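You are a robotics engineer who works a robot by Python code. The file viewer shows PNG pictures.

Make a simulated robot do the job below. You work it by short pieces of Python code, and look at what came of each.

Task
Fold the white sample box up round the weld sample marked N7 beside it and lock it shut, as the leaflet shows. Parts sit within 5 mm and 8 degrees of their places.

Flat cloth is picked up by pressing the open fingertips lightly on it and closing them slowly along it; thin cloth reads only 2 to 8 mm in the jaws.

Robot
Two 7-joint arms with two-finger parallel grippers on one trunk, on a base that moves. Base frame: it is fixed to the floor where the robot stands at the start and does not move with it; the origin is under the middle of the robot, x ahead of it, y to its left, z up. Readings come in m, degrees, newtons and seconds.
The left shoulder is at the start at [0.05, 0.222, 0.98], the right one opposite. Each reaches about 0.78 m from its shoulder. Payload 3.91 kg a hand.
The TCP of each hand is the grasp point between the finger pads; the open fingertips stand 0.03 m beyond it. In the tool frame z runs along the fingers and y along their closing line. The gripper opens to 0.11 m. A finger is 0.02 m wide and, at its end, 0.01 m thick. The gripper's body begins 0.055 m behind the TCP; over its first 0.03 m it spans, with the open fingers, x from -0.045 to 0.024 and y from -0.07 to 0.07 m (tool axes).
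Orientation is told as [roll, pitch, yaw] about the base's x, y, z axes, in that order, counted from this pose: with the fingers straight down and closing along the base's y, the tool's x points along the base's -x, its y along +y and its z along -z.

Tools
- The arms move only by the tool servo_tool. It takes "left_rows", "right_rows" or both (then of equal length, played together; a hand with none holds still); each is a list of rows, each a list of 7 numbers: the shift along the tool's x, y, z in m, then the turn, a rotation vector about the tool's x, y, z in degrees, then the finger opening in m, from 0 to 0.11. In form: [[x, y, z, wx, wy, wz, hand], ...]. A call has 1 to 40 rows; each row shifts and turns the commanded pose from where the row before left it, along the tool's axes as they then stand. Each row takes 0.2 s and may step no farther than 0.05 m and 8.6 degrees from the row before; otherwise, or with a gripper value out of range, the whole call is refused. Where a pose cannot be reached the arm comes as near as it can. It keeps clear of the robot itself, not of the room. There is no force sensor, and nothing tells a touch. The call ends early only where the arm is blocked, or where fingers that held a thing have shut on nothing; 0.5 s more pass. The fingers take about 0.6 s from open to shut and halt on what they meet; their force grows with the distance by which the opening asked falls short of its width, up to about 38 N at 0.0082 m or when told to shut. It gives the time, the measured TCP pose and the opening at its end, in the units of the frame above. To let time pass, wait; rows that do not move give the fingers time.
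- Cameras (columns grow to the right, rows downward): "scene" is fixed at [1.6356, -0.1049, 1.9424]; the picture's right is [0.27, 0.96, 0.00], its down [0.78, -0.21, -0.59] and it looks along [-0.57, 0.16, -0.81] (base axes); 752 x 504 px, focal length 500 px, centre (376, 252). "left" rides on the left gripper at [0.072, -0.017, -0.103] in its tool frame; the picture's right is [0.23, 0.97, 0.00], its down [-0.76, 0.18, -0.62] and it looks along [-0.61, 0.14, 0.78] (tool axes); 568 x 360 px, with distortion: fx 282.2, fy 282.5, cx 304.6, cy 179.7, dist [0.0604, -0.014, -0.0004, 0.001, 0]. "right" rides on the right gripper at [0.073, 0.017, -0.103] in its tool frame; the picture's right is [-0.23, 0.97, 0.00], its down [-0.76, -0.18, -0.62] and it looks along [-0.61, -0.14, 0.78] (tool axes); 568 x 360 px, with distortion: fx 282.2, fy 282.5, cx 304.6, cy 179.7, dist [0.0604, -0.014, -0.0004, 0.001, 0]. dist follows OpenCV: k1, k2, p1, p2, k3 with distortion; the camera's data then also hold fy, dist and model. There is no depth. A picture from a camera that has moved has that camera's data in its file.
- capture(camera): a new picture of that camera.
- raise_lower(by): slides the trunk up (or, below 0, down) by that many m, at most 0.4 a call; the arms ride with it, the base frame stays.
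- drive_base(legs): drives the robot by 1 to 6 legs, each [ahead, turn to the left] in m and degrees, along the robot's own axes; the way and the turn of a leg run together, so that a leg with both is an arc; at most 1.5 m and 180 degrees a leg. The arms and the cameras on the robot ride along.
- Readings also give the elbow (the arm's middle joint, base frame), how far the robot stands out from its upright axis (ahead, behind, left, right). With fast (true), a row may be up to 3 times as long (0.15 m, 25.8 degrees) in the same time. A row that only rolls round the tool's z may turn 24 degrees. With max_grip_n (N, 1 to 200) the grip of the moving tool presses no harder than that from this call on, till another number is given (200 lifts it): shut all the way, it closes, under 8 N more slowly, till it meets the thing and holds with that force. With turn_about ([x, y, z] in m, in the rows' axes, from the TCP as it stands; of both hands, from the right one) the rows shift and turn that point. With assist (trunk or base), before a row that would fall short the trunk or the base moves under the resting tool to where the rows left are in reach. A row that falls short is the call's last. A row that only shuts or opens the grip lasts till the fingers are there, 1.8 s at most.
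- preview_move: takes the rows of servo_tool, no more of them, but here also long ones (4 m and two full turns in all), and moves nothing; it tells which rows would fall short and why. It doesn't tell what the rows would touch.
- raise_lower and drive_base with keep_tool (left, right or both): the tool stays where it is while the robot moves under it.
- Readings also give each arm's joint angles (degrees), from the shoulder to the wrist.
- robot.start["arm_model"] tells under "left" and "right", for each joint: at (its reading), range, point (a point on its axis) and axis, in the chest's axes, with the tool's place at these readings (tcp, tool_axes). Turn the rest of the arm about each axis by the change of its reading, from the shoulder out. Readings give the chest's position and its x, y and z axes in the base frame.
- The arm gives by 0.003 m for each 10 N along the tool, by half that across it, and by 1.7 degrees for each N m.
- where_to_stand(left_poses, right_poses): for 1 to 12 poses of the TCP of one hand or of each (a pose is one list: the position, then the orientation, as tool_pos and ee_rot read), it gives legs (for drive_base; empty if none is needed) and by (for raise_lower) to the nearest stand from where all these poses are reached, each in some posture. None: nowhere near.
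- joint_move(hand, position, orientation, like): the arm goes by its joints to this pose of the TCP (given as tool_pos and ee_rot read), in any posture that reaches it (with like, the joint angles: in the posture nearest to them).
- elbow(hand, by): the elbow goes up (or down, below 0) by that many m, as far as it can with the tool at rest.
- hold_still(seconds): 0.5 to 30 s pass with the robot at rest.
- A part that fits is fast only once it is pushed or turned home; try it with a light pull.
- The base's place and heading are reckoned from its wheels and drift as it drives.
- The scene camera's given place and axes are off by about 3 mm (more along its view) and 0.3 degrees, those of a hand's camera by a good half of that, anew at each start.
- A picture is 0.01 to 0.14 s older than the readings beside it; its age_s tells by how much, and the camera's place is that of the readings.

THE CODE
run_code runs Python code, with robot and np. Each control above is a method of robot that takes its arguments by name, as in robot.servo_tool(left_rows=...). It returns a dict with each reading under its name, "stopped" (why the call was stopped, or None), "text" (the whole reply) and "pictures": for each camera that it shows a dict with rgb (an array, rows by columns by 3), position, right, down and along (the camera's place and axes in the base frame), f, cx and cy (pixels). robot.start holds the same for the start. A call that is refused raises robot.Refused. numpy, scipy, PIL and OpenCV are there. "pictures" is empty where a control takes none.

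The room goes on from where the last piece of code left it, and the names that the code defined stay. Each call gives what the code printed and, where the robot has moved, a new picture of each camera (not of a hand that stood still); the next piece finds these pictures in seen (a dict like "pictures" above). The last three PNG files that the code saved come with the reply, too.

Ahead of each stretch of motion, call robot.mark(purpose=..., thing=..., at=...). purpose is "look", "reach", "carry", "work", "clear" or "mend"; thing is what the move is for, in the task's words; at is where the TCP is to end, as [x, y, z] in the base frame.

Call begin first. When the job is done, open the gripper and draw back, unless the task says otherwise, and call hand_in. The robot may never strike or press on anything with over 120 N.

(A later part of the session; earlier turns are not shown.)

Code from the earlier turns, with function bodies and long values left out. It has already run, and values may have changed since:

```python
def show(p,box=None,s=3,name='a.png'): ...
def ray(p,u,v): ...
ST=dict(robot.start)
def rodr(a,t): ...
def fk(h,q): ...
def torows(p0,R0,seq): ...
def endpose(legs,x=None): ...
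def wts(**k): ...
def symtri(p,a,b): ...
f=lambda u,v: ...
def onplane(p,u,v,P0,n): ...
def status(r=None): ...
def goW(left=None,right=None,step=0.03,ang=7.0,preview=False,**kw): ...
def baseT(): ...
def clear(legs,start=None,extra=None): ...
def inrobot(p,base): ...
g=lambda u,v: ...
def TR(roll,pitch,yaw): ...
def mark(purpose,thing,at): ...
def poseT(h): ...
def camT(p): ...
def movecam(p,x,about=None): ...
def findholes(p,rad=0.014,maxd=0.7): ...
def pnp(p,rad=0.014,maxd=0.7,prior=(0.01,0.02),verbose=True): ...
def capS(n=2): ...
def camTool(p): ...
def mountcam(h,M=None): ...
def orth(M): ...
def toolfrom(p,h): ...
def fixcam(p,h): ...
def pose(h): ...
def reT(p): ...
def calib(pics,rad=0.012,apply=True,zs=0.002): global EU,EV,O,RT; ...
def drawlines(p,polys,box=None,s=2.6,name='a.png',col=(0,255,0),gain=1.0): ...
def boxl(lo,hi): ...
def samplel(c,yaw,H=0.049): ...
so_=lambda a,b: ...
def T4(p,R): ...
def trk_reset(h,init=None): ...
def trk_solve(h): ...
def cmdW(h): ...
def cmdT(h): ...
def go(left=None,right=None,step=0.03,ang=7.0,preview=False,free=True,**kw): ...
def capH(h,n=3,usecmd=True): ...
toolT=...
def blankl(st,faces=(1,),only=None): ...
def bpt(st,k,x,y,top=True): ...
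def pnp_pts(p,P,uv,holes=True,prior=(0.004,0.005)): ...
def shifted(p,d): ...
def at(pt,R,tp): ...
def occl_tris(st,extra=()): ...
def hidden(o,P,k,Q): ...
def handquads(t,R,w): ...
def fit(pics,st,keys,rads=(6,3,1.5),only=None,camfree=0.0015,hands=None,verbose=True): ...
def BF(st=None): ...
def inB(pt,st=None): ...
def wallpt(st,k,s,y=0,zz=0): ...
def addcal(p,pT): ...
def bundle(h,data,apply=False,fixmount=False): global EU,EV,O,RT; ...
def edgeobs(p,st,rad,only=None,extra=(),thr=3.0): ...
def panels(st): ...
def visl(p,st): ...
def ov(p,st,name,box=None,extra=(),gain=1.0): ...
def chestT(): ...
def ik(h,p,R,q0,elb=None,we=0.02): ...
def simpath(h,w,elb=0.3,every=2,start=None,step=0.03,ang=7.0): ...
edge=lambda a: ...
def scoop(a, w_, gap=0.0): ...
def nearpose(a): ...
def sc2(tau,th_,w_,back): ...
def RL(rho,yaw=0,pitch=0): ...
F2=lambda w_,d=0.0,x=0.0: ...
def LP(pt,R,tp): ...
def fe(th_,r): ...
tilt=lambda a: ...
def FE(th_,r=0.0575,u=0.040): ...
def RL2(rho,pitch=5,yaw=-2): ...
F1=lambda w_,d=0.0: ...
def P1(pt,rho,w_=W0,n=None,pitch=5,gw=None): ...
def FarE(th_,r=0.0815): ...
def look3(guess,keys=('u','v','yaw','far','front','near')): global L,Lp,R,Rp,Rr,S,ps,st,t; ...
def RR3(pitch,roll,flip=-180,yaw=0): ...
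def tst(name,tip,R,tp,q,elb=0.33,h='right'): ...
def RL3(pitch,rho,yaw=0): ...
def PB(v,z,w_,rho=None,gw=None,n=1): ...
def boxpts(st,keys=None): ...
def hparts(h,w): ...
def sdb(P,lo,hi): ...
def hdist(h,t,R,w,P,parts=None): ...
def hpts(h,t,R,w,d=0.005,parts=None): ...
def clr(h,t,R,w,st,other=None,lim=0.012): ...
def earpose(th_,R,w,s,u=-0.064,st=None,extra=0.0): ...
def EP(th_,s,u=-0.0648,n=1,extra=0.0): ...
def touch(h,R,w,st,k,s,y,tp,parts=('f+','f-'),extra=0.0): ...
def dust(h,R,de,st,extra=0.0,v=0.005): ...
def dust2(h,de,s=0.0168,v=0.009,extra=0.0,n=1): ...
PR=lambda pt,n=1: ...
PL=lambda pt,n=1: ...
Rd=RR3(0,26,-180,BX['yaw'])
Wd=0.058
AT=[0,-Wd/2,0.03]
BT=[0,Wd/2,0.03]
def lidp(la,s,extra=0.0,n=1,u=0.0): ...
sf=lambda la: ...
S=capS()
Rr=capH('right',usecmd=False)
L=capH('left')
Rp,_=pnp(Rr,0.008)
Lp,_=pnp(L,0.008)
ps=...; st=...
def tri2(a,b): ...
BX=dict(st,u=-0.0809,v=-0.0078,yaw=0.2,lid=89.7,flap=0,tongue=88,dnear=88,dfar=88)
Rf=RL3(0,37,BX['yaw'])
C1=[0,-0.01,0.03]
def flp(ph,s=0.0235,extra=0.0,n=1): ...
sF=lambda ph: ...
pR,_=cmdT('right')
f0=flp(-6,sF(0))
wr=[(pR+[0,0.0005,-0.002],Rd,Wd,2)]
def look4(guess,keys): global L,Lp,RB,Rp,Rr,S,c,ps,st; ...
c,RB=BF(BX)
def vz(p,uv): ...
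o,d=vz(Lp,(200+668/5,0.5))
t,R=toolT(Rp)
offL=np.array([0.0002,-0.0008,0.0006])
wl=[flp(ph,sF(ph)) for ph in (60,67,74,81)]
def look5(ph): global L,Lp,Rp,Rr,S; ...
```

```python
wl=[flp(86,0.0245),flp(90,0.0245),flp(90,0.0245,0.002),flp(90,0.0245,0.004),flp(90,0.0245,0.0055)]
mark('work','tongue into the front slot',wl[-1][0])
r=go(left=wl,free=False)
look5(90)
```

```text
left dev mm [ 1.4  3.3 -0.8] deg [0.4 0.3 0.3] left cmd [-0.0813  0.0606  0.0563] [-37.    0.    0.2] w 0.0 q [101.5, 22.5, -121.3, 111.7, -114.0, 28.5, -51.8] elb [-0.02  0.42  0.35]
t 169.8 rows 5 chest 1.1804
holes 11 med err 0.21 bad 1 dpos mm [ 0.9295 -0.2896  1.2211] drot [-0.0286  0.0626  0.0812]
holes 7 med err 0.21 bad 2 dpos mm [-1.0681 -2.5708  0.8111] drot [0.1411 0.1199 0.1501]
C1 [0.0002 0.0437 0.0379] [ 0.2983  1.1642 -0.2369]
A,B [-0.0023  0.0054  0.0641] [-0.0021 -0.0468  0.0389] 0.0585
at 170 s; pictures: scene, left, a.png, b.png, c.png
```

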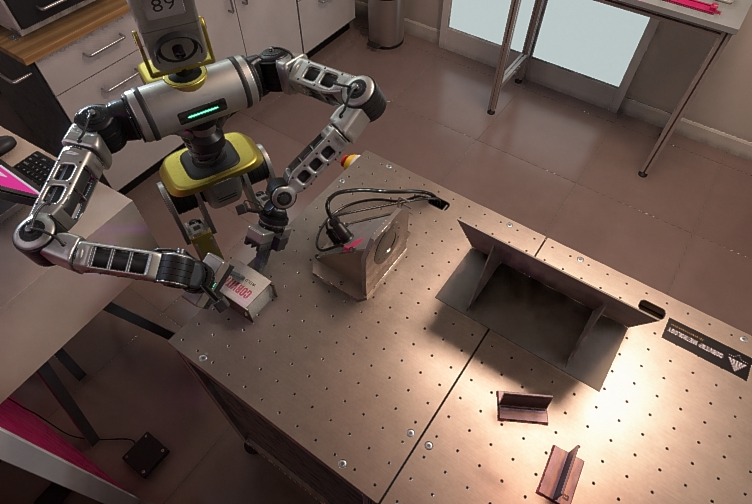

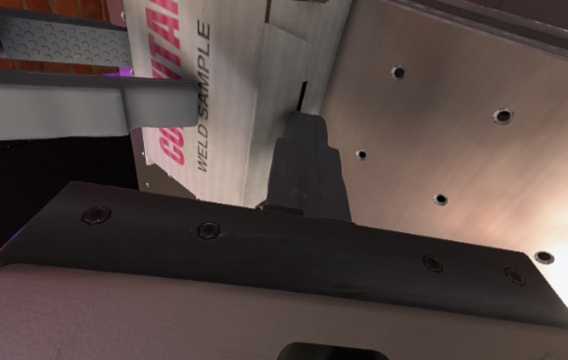

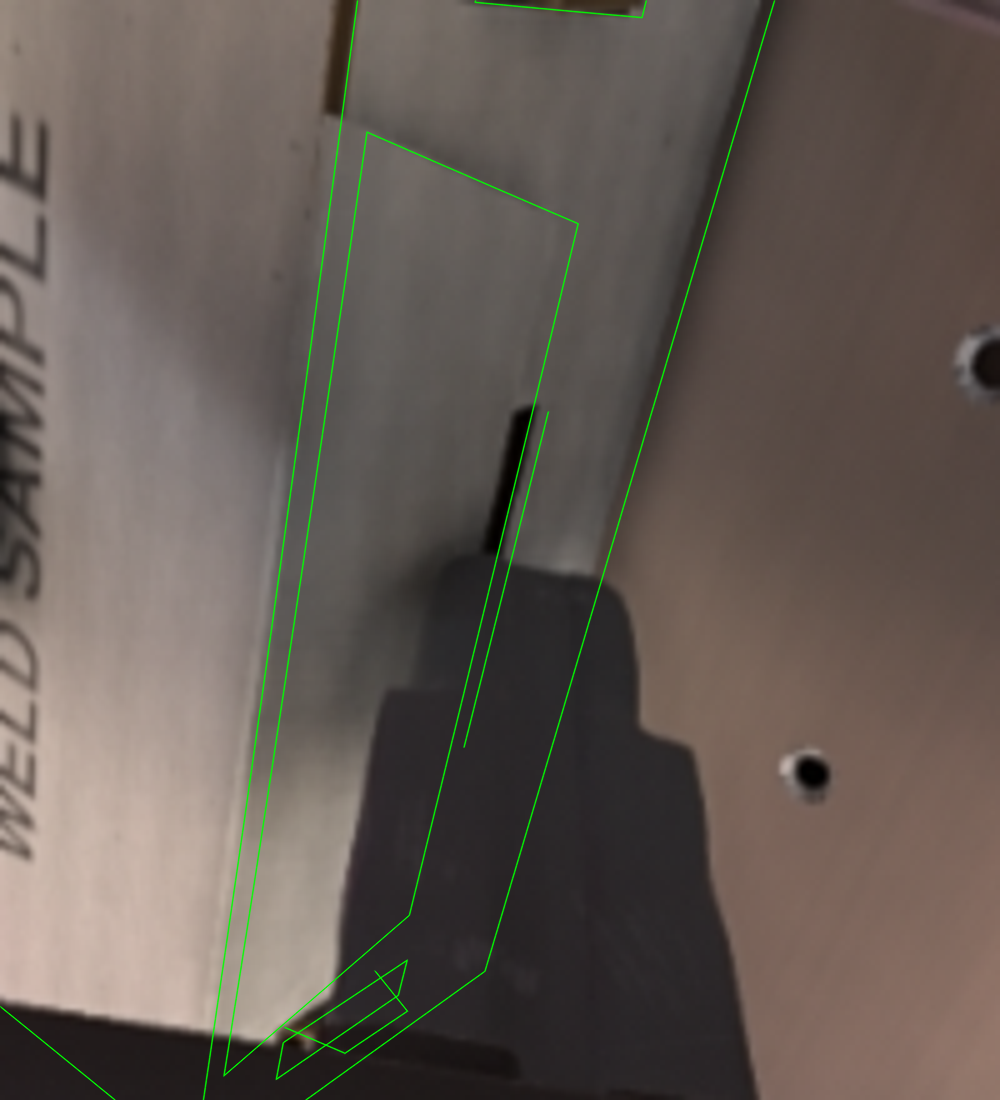

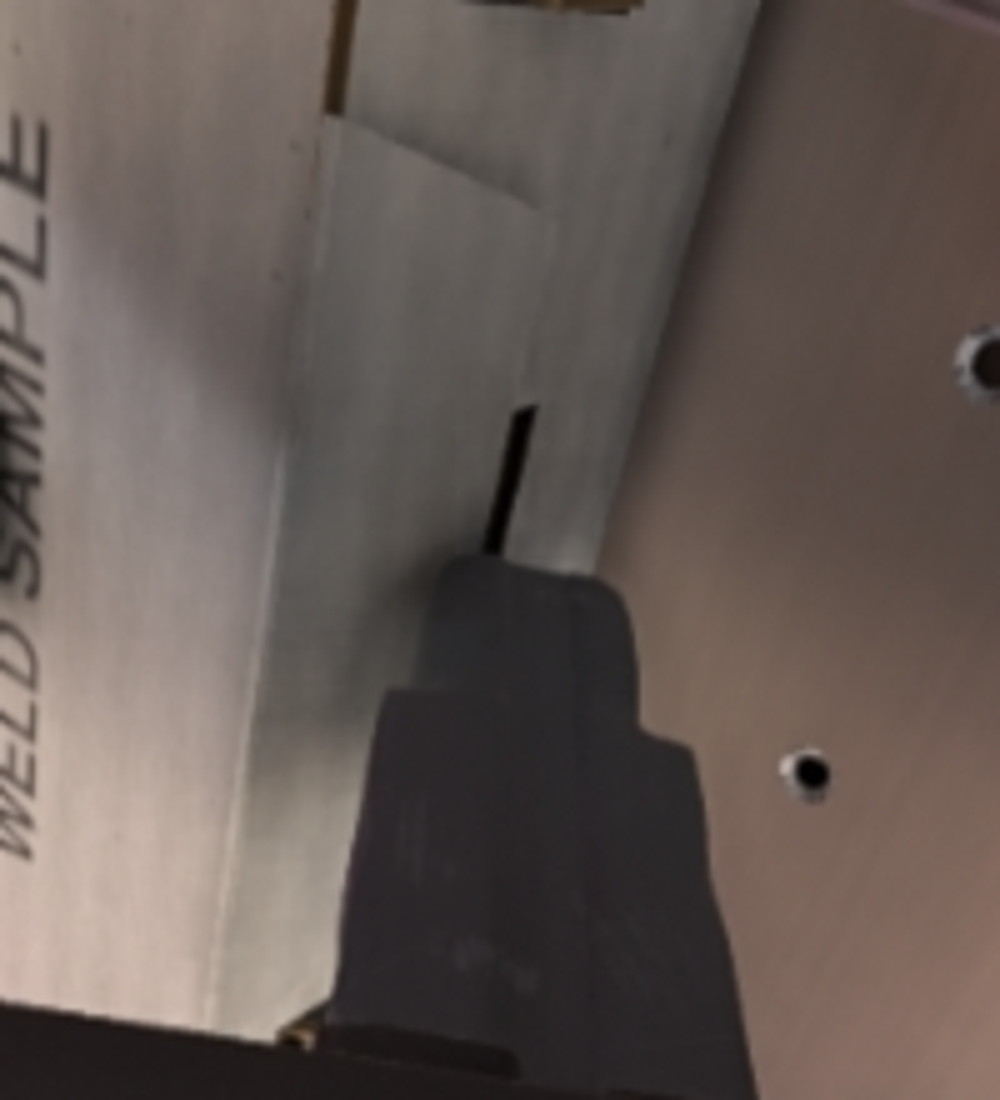

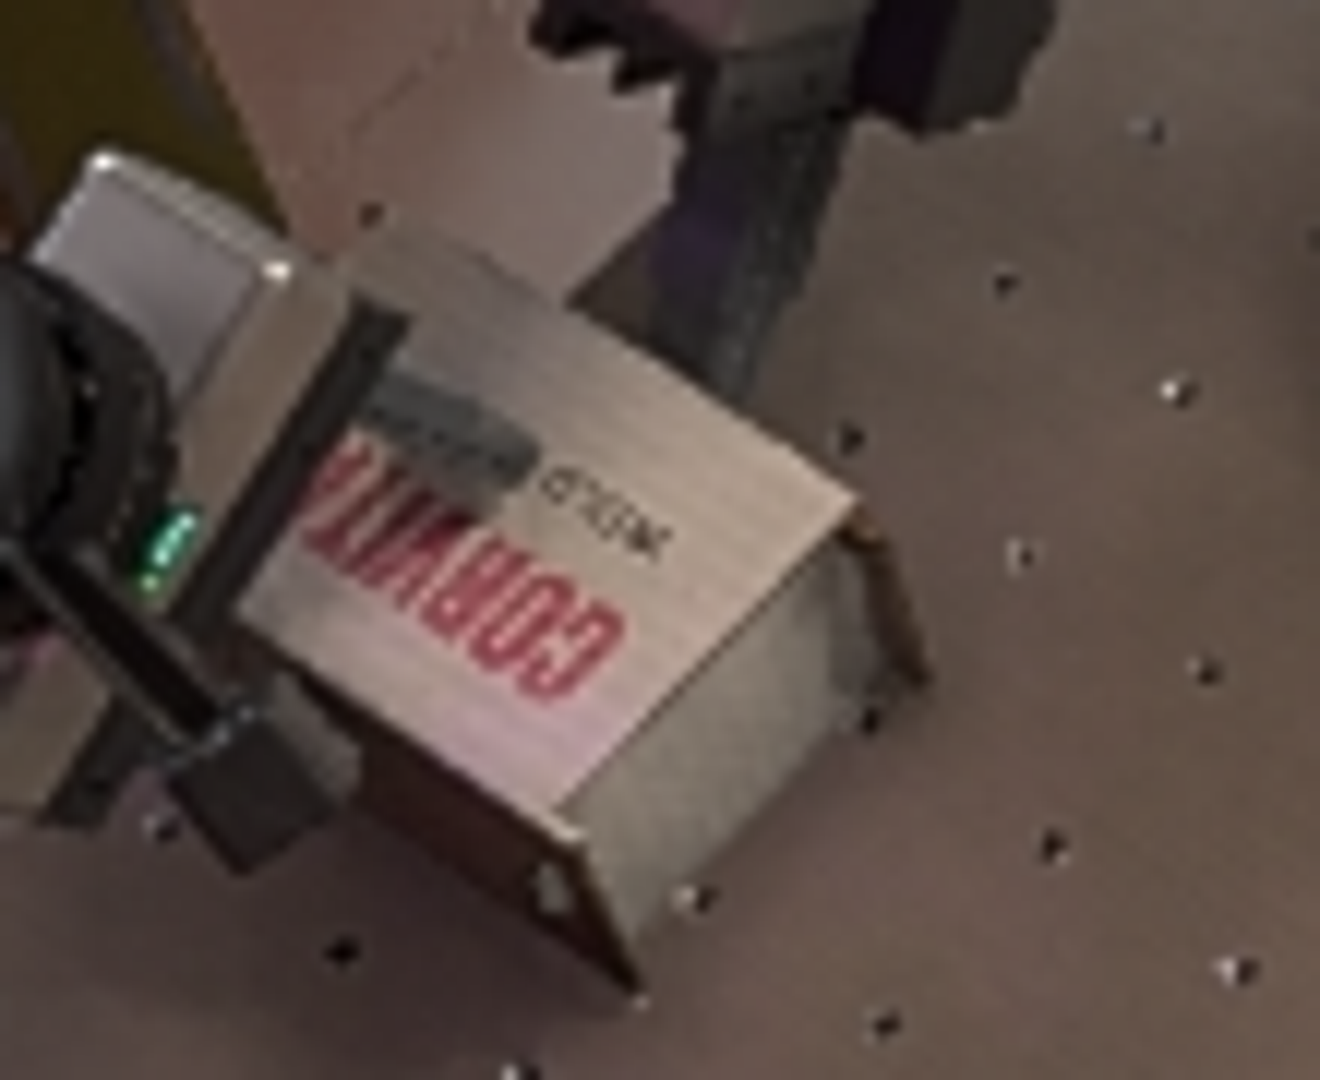

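```python
sh=np.array([0.026,-0.014,0]); pR,_=cmdT('right'); pL,_=cmdT('left')
mark('carry','sample box',pL+sh)
r=go(left=[(pL+sh,Rf,0.0,6)],right=[(pR+sh,Rd,Wd,6)],free=False)
mark('work','tongue: check that it holds',pL+sh+[0,0.02,0.002])
r=go(left=[(pL+sh+[0,0.007,0],Rf,0.0,2),(pL+sh+[0,0.02,0.002],Rf,0.0,2)],free=False)
BX=dict(BX,u=BX['u']+sh[0],v=BX['v']+sh[1]); c,RB=BF()
look5(90)
```

```text
left dev mm [-0.   1.7 -0.1] deg [0.4 0.  0.3] left cmd [-0.0553  0.0466  0.0563] [-37.    0.    0.2] w 0.0 q [103.0, 19.9, -123.4, 105.0, -104.2, 24.6, -60.9] elb [-0.02  0.41  0.35]
right dev mm [-0.6 -1.7 -0.3] deg [-0.2  0.   0. ] right cmd [-0.0569 -0.0532  0.0769] [ -26.     0.  -179.6] w 0.0588 q [79.4, 39.2, -83.7, 83.4, -73.6, 80.1, 18.0] elb [-0.33 -0.22  0.26]
t 171.4 rows 6 chest 1.1805
left dev mm [ 0.7 -0.7 -0.1] deg [-0.1 -0.   0.5] left cmd [-0.0553  0.0666  0.0583] [-37.   -0.    0.2] w 0.0 q [103.5, 23.5, -123.8, 108.5, -106.8, 24.6, -60.0] elb [-0.02  0.42  0.35]
t 172.7 rows 4 chest 1.1806
holes 11 med err 0.19 bad 2 dpos mm [ 0.5012 -1.2794  0.6203] drot [ 0.1315  0.2147 -0.1028]
holes 5 med err 0.67 bad 1 dpos mm [-0.9361 -1.8619 -0.5707] drot [ 0.4333 -0.311  -0.1126]
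C1 [0.0003 0.0605 0.0396] [ 0.142  -2.0018 -0.675 ]
A,B [-0.0023  0.0056  0.0634] [-0.0022 -0.0465  0.038 ] 0.0588
at 173 s; pictures: scene, right, left, a.png, b.png, c.png
```

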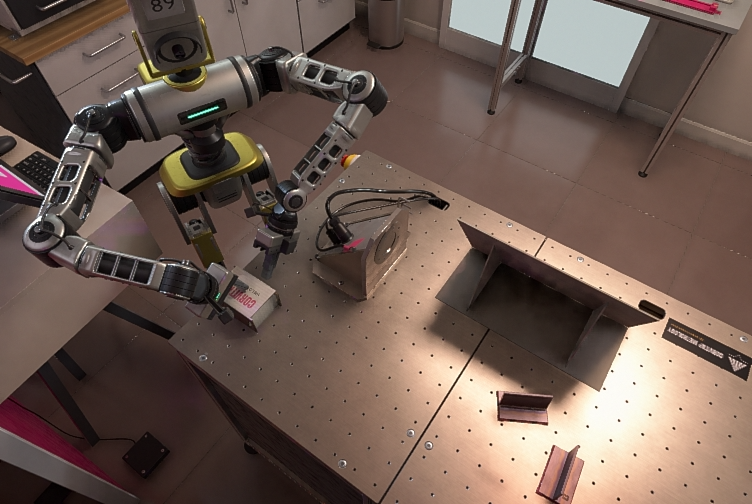

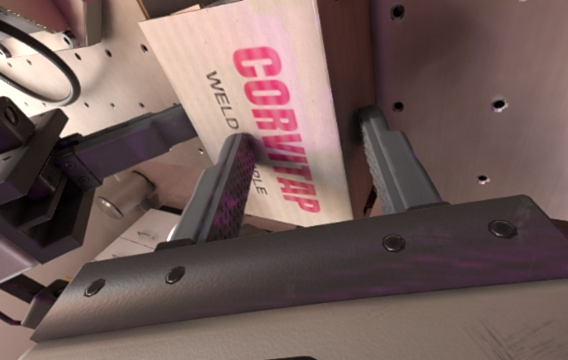

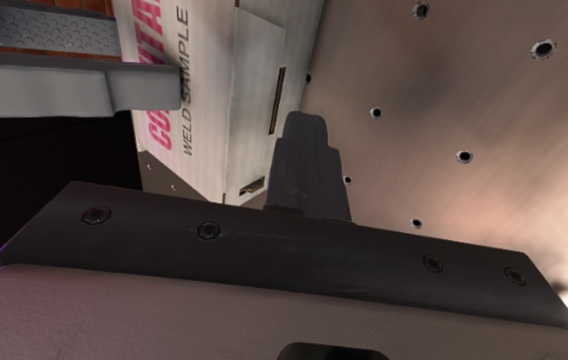

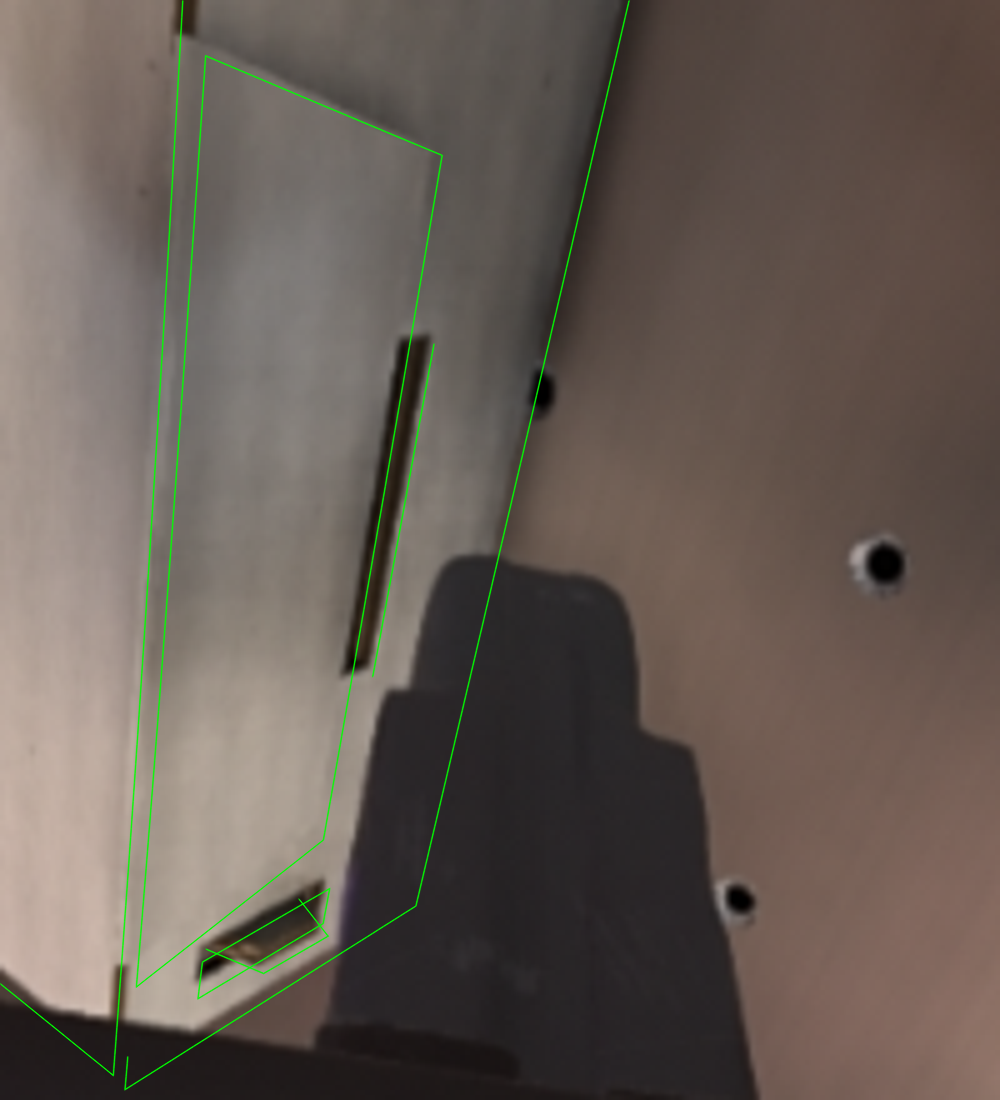

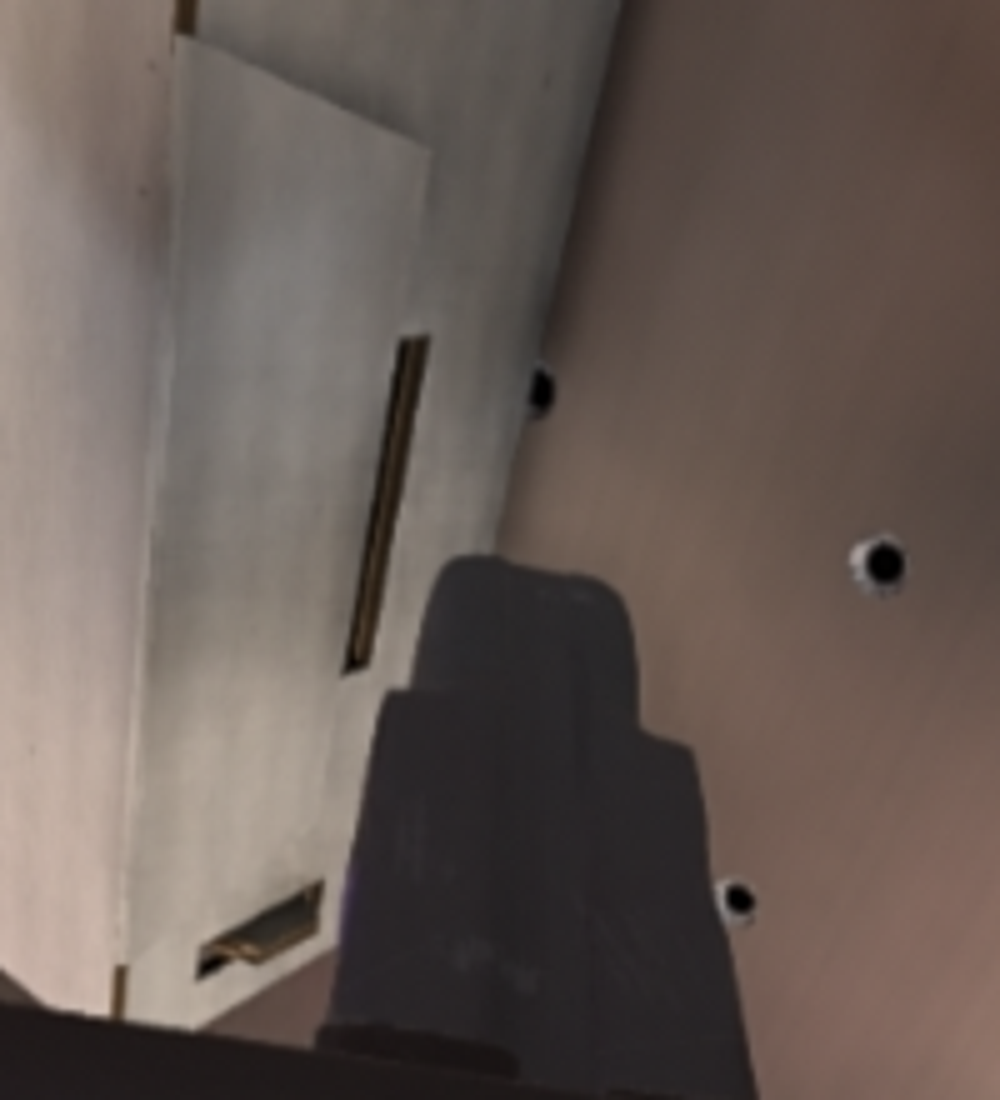

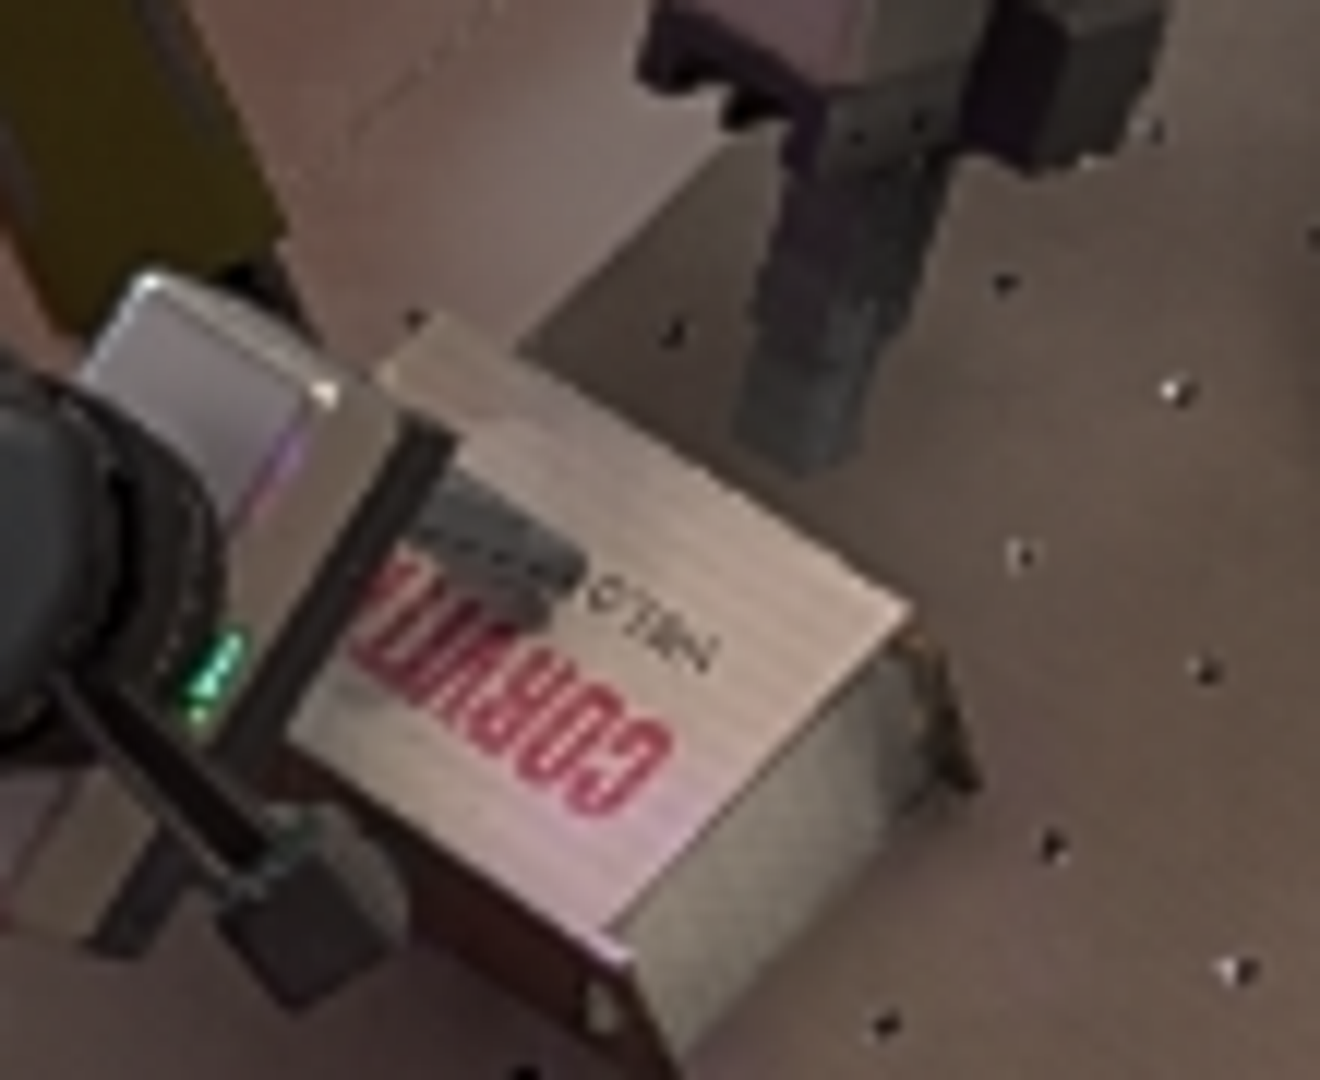

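```python
L0=L; pR,_=cmdT('right')
wr=[(pR+[0,-0.001,0.004],Rd,Wd,1),(pR+[0,-0.004,0.009],Rd,Wd,1),(pR+[0,-0.010,0.020],Rd,Wd,1)]
mark('clear','sample box',wr[-1][0])
r=go(right=wr)
look5(90)
show(np.abs(L['rgb'].astype(int)-L0['rgb'].astype(int)).clip(0,60).astype(np.uint8)*4,(100,0,400,220),4,'a.png')
```

```text
right dev mm [ 0.1 -0.4 -0.1] deg [-0.  -0.1  0. ] right cmd [-0.0569 -0.0633  0.0969] [ -26.     0.  -179.6] w 0.0583 q [81.1, 39.8, -82.6, 83.0, -72.3, 82.5, 17.5] elb [-0.33 -0.22  0.27]
t 173.8 rows 3 chest 1.1806
holes 11 med err 0.32 bad 1 dpos mm [ 0.1802 -0.6527  0.0167] drot [0.0851 0.0547 0.0444]
holes 5 med err 0.63 bad 1 dpos mm [-0.4936 -1.6285  0.2146] drot [ 0.3268 -0.0553 -0.0624]
C1 [0.0001 0.0605 0.0402] [ 0.0197 -1.9128 -0.1479]
A,B [-0.0023 -0.0032  0.0827] [-0.002  -0.0553  0.0573] 0.0583
at 174 s; pictures: scene, right, b.png, c.png, a.png
```

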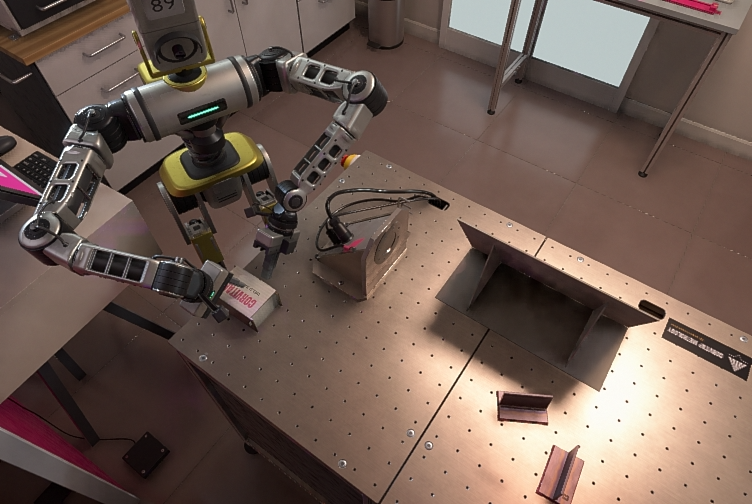

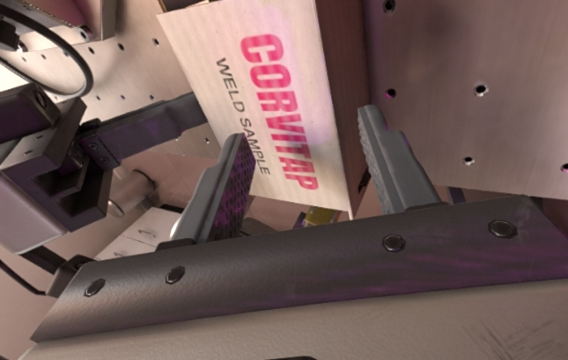

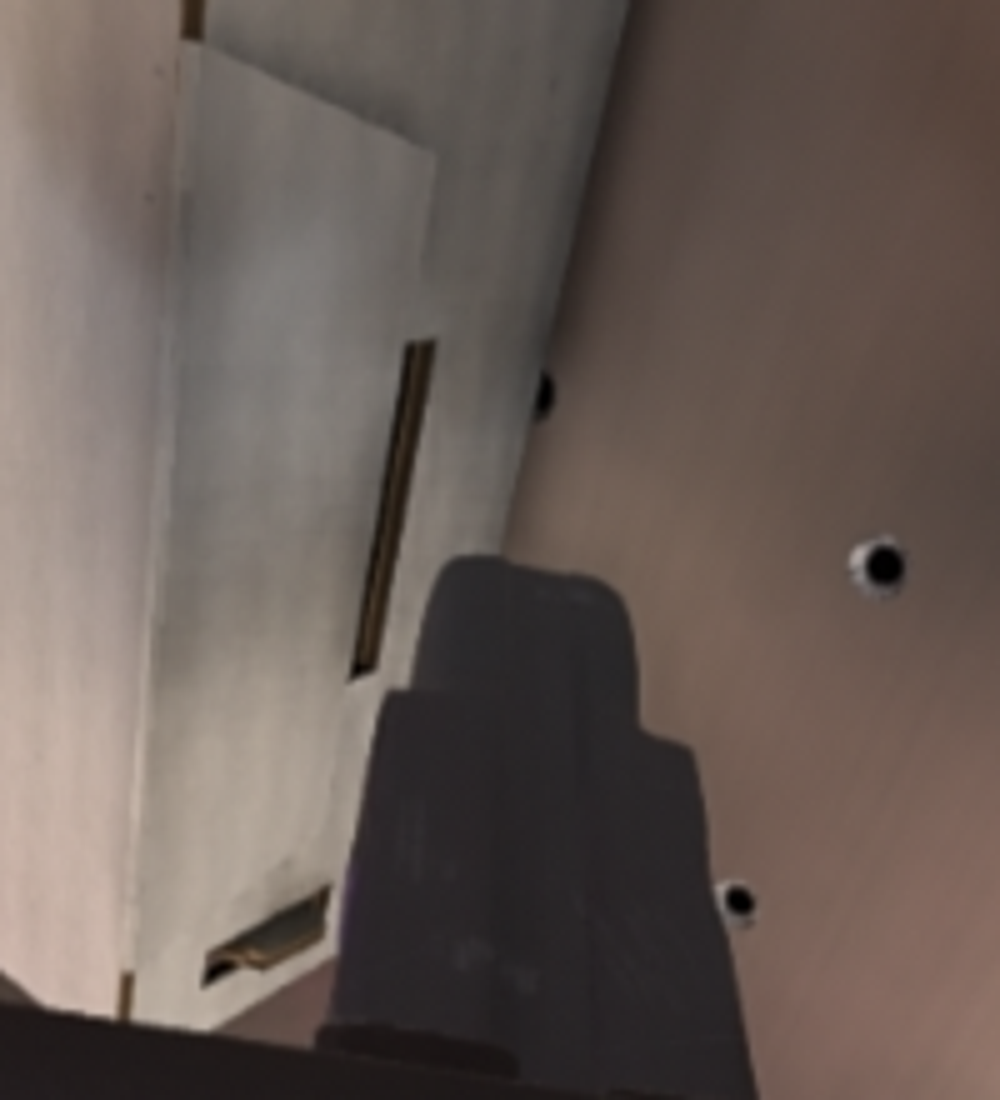

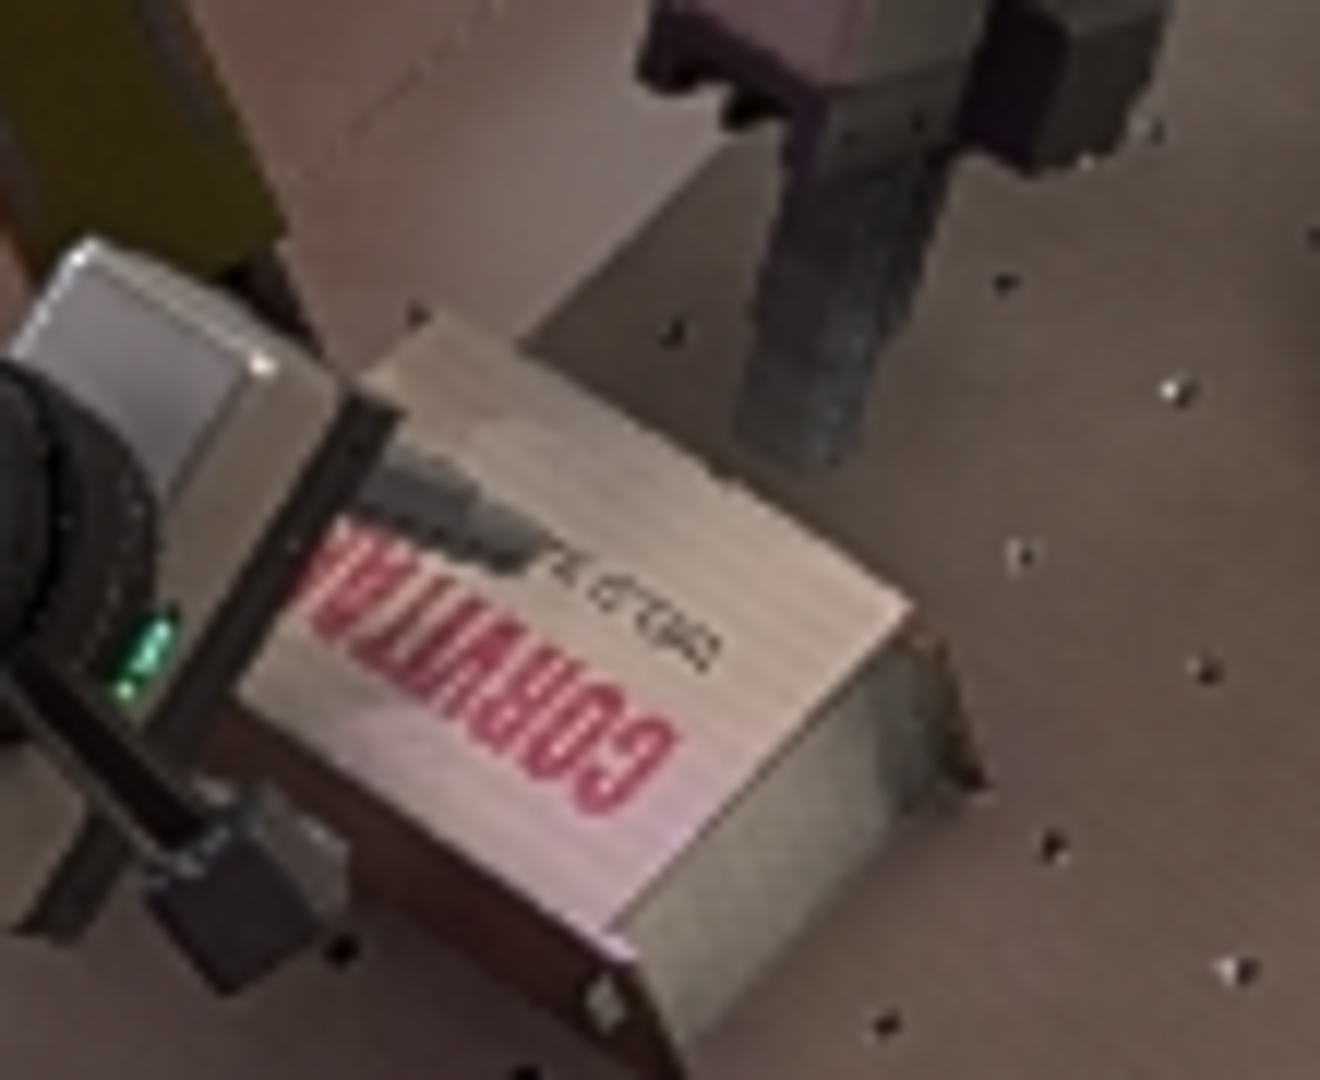

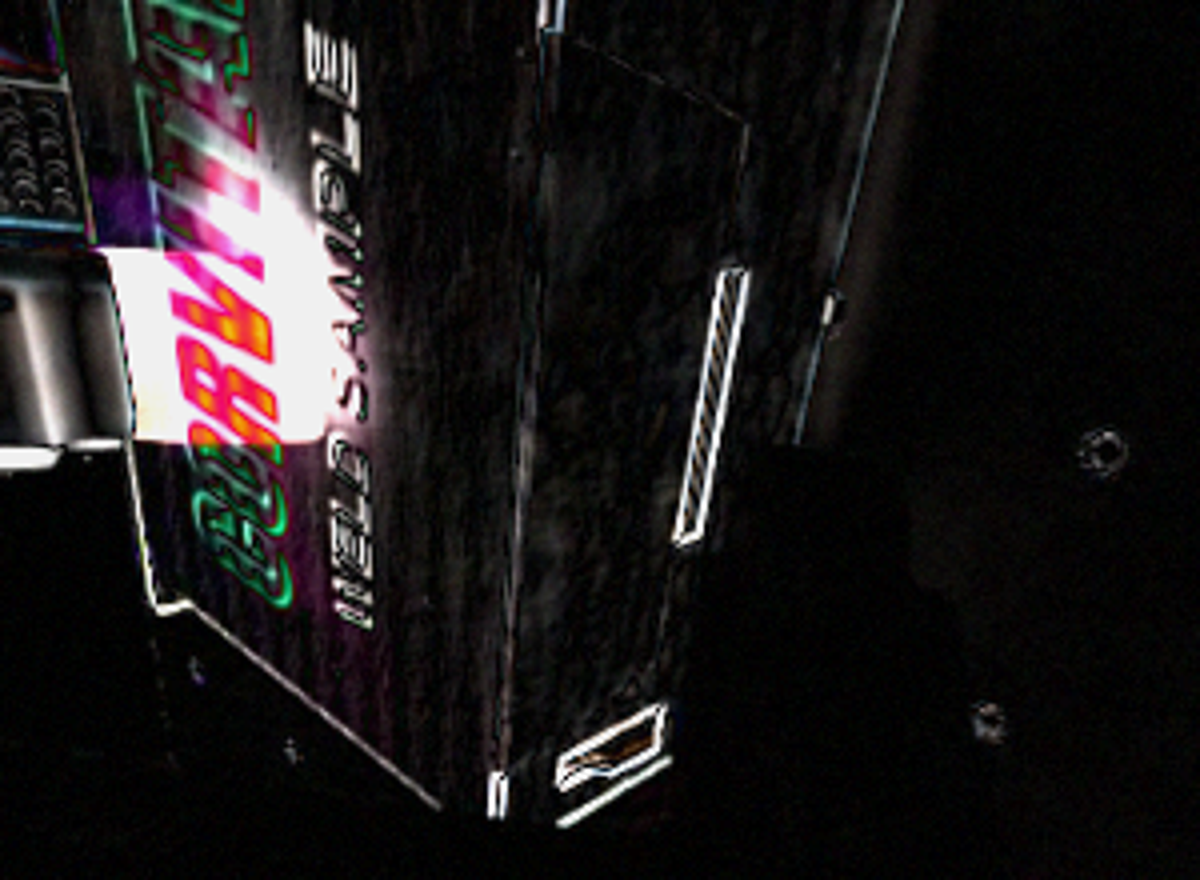

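```python
pR,_=cmdT('right'); pL,_=cmdT('left')
wl=[(pL+[-0.005,0.010,0.05],Rf,0.0,3),(pL+[-0.02,0.035,0.135],RL3(0,30),0.09,4)]
wr=[(pR+[-0.005,-0.015,0.04],Rd,0.09,3),(pR+[-0.02,-0.055,0.105],RR3(0,22),0.09,4)]
if go(left=wl,right=wr,preview=True):
    mark('clear','sample box',wr[-1][0])
    r=go(left=wl,right=wr)
S=capS(); Rr=capH('right'); L=capH('left'); Lp,_=pnp(L,0.008); Rp,_=pnp(Rr,0.008)
st,ps=fit([S,Rp,Lp],dict(BX,flap=90),['u','v','yaw','lid','back','front','far'],camfree=0.001)
show(L,(100,0,420,220),4.5,'a.png'); show(Rr,(120,0,440,220),4.5,'b.png'); show(S,(180,230,330,360),9,'c.png')
```

```text
7 every row is in reach
left dev mm [-0.8 -0.7 -0.5] deg [-0.1 -0.2  0.2] left cmd [-0.0755  0.1015  0.1932] [-30.  -0.   0.] w 0.0897 q [123.0, 29.7, -115.1, 116.5, -74.7, 42.5, -75.5] elb [-0.04  0.47  0.44]
right dev mm [1.  0.3 0.7] deg [ 0.1 -0.1 -0.1] right cmd [-0.0767 -0.1183  0.2019] [-22.  -0. 180.] w 0.09 q [92.2, 44.6, -78.7, 81.2, -68.9, 96.8, 17.5] elb [-0.35 -0.24  0.31]
t 175.7 rows 7 chest 1.1811
holes 31 med err 0.49 bad 1 dpos mm [-0.006  -1.582   0.3534] drot [-0.1092  0.1034  0.3538]
holes 22 med err 0.25 bad 0 dpos mm [-0.0546 -2.2114  0.4163] drot [ 0.1978 -0.0916 -0.2155]
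fit {'u': -0.0545, 'v': -0.0233, 'yaw': 0.6, 'lid': 86.1, 'back': 94.2, 'front': 87.6, 'far': 97.1} cam mm [ 0.5  1.7 -0.  -0.1  0.5  0.4] n 396 inl 0.76
at 176 s; pictures: scene, right, left, a.png, b.png, c.png
```

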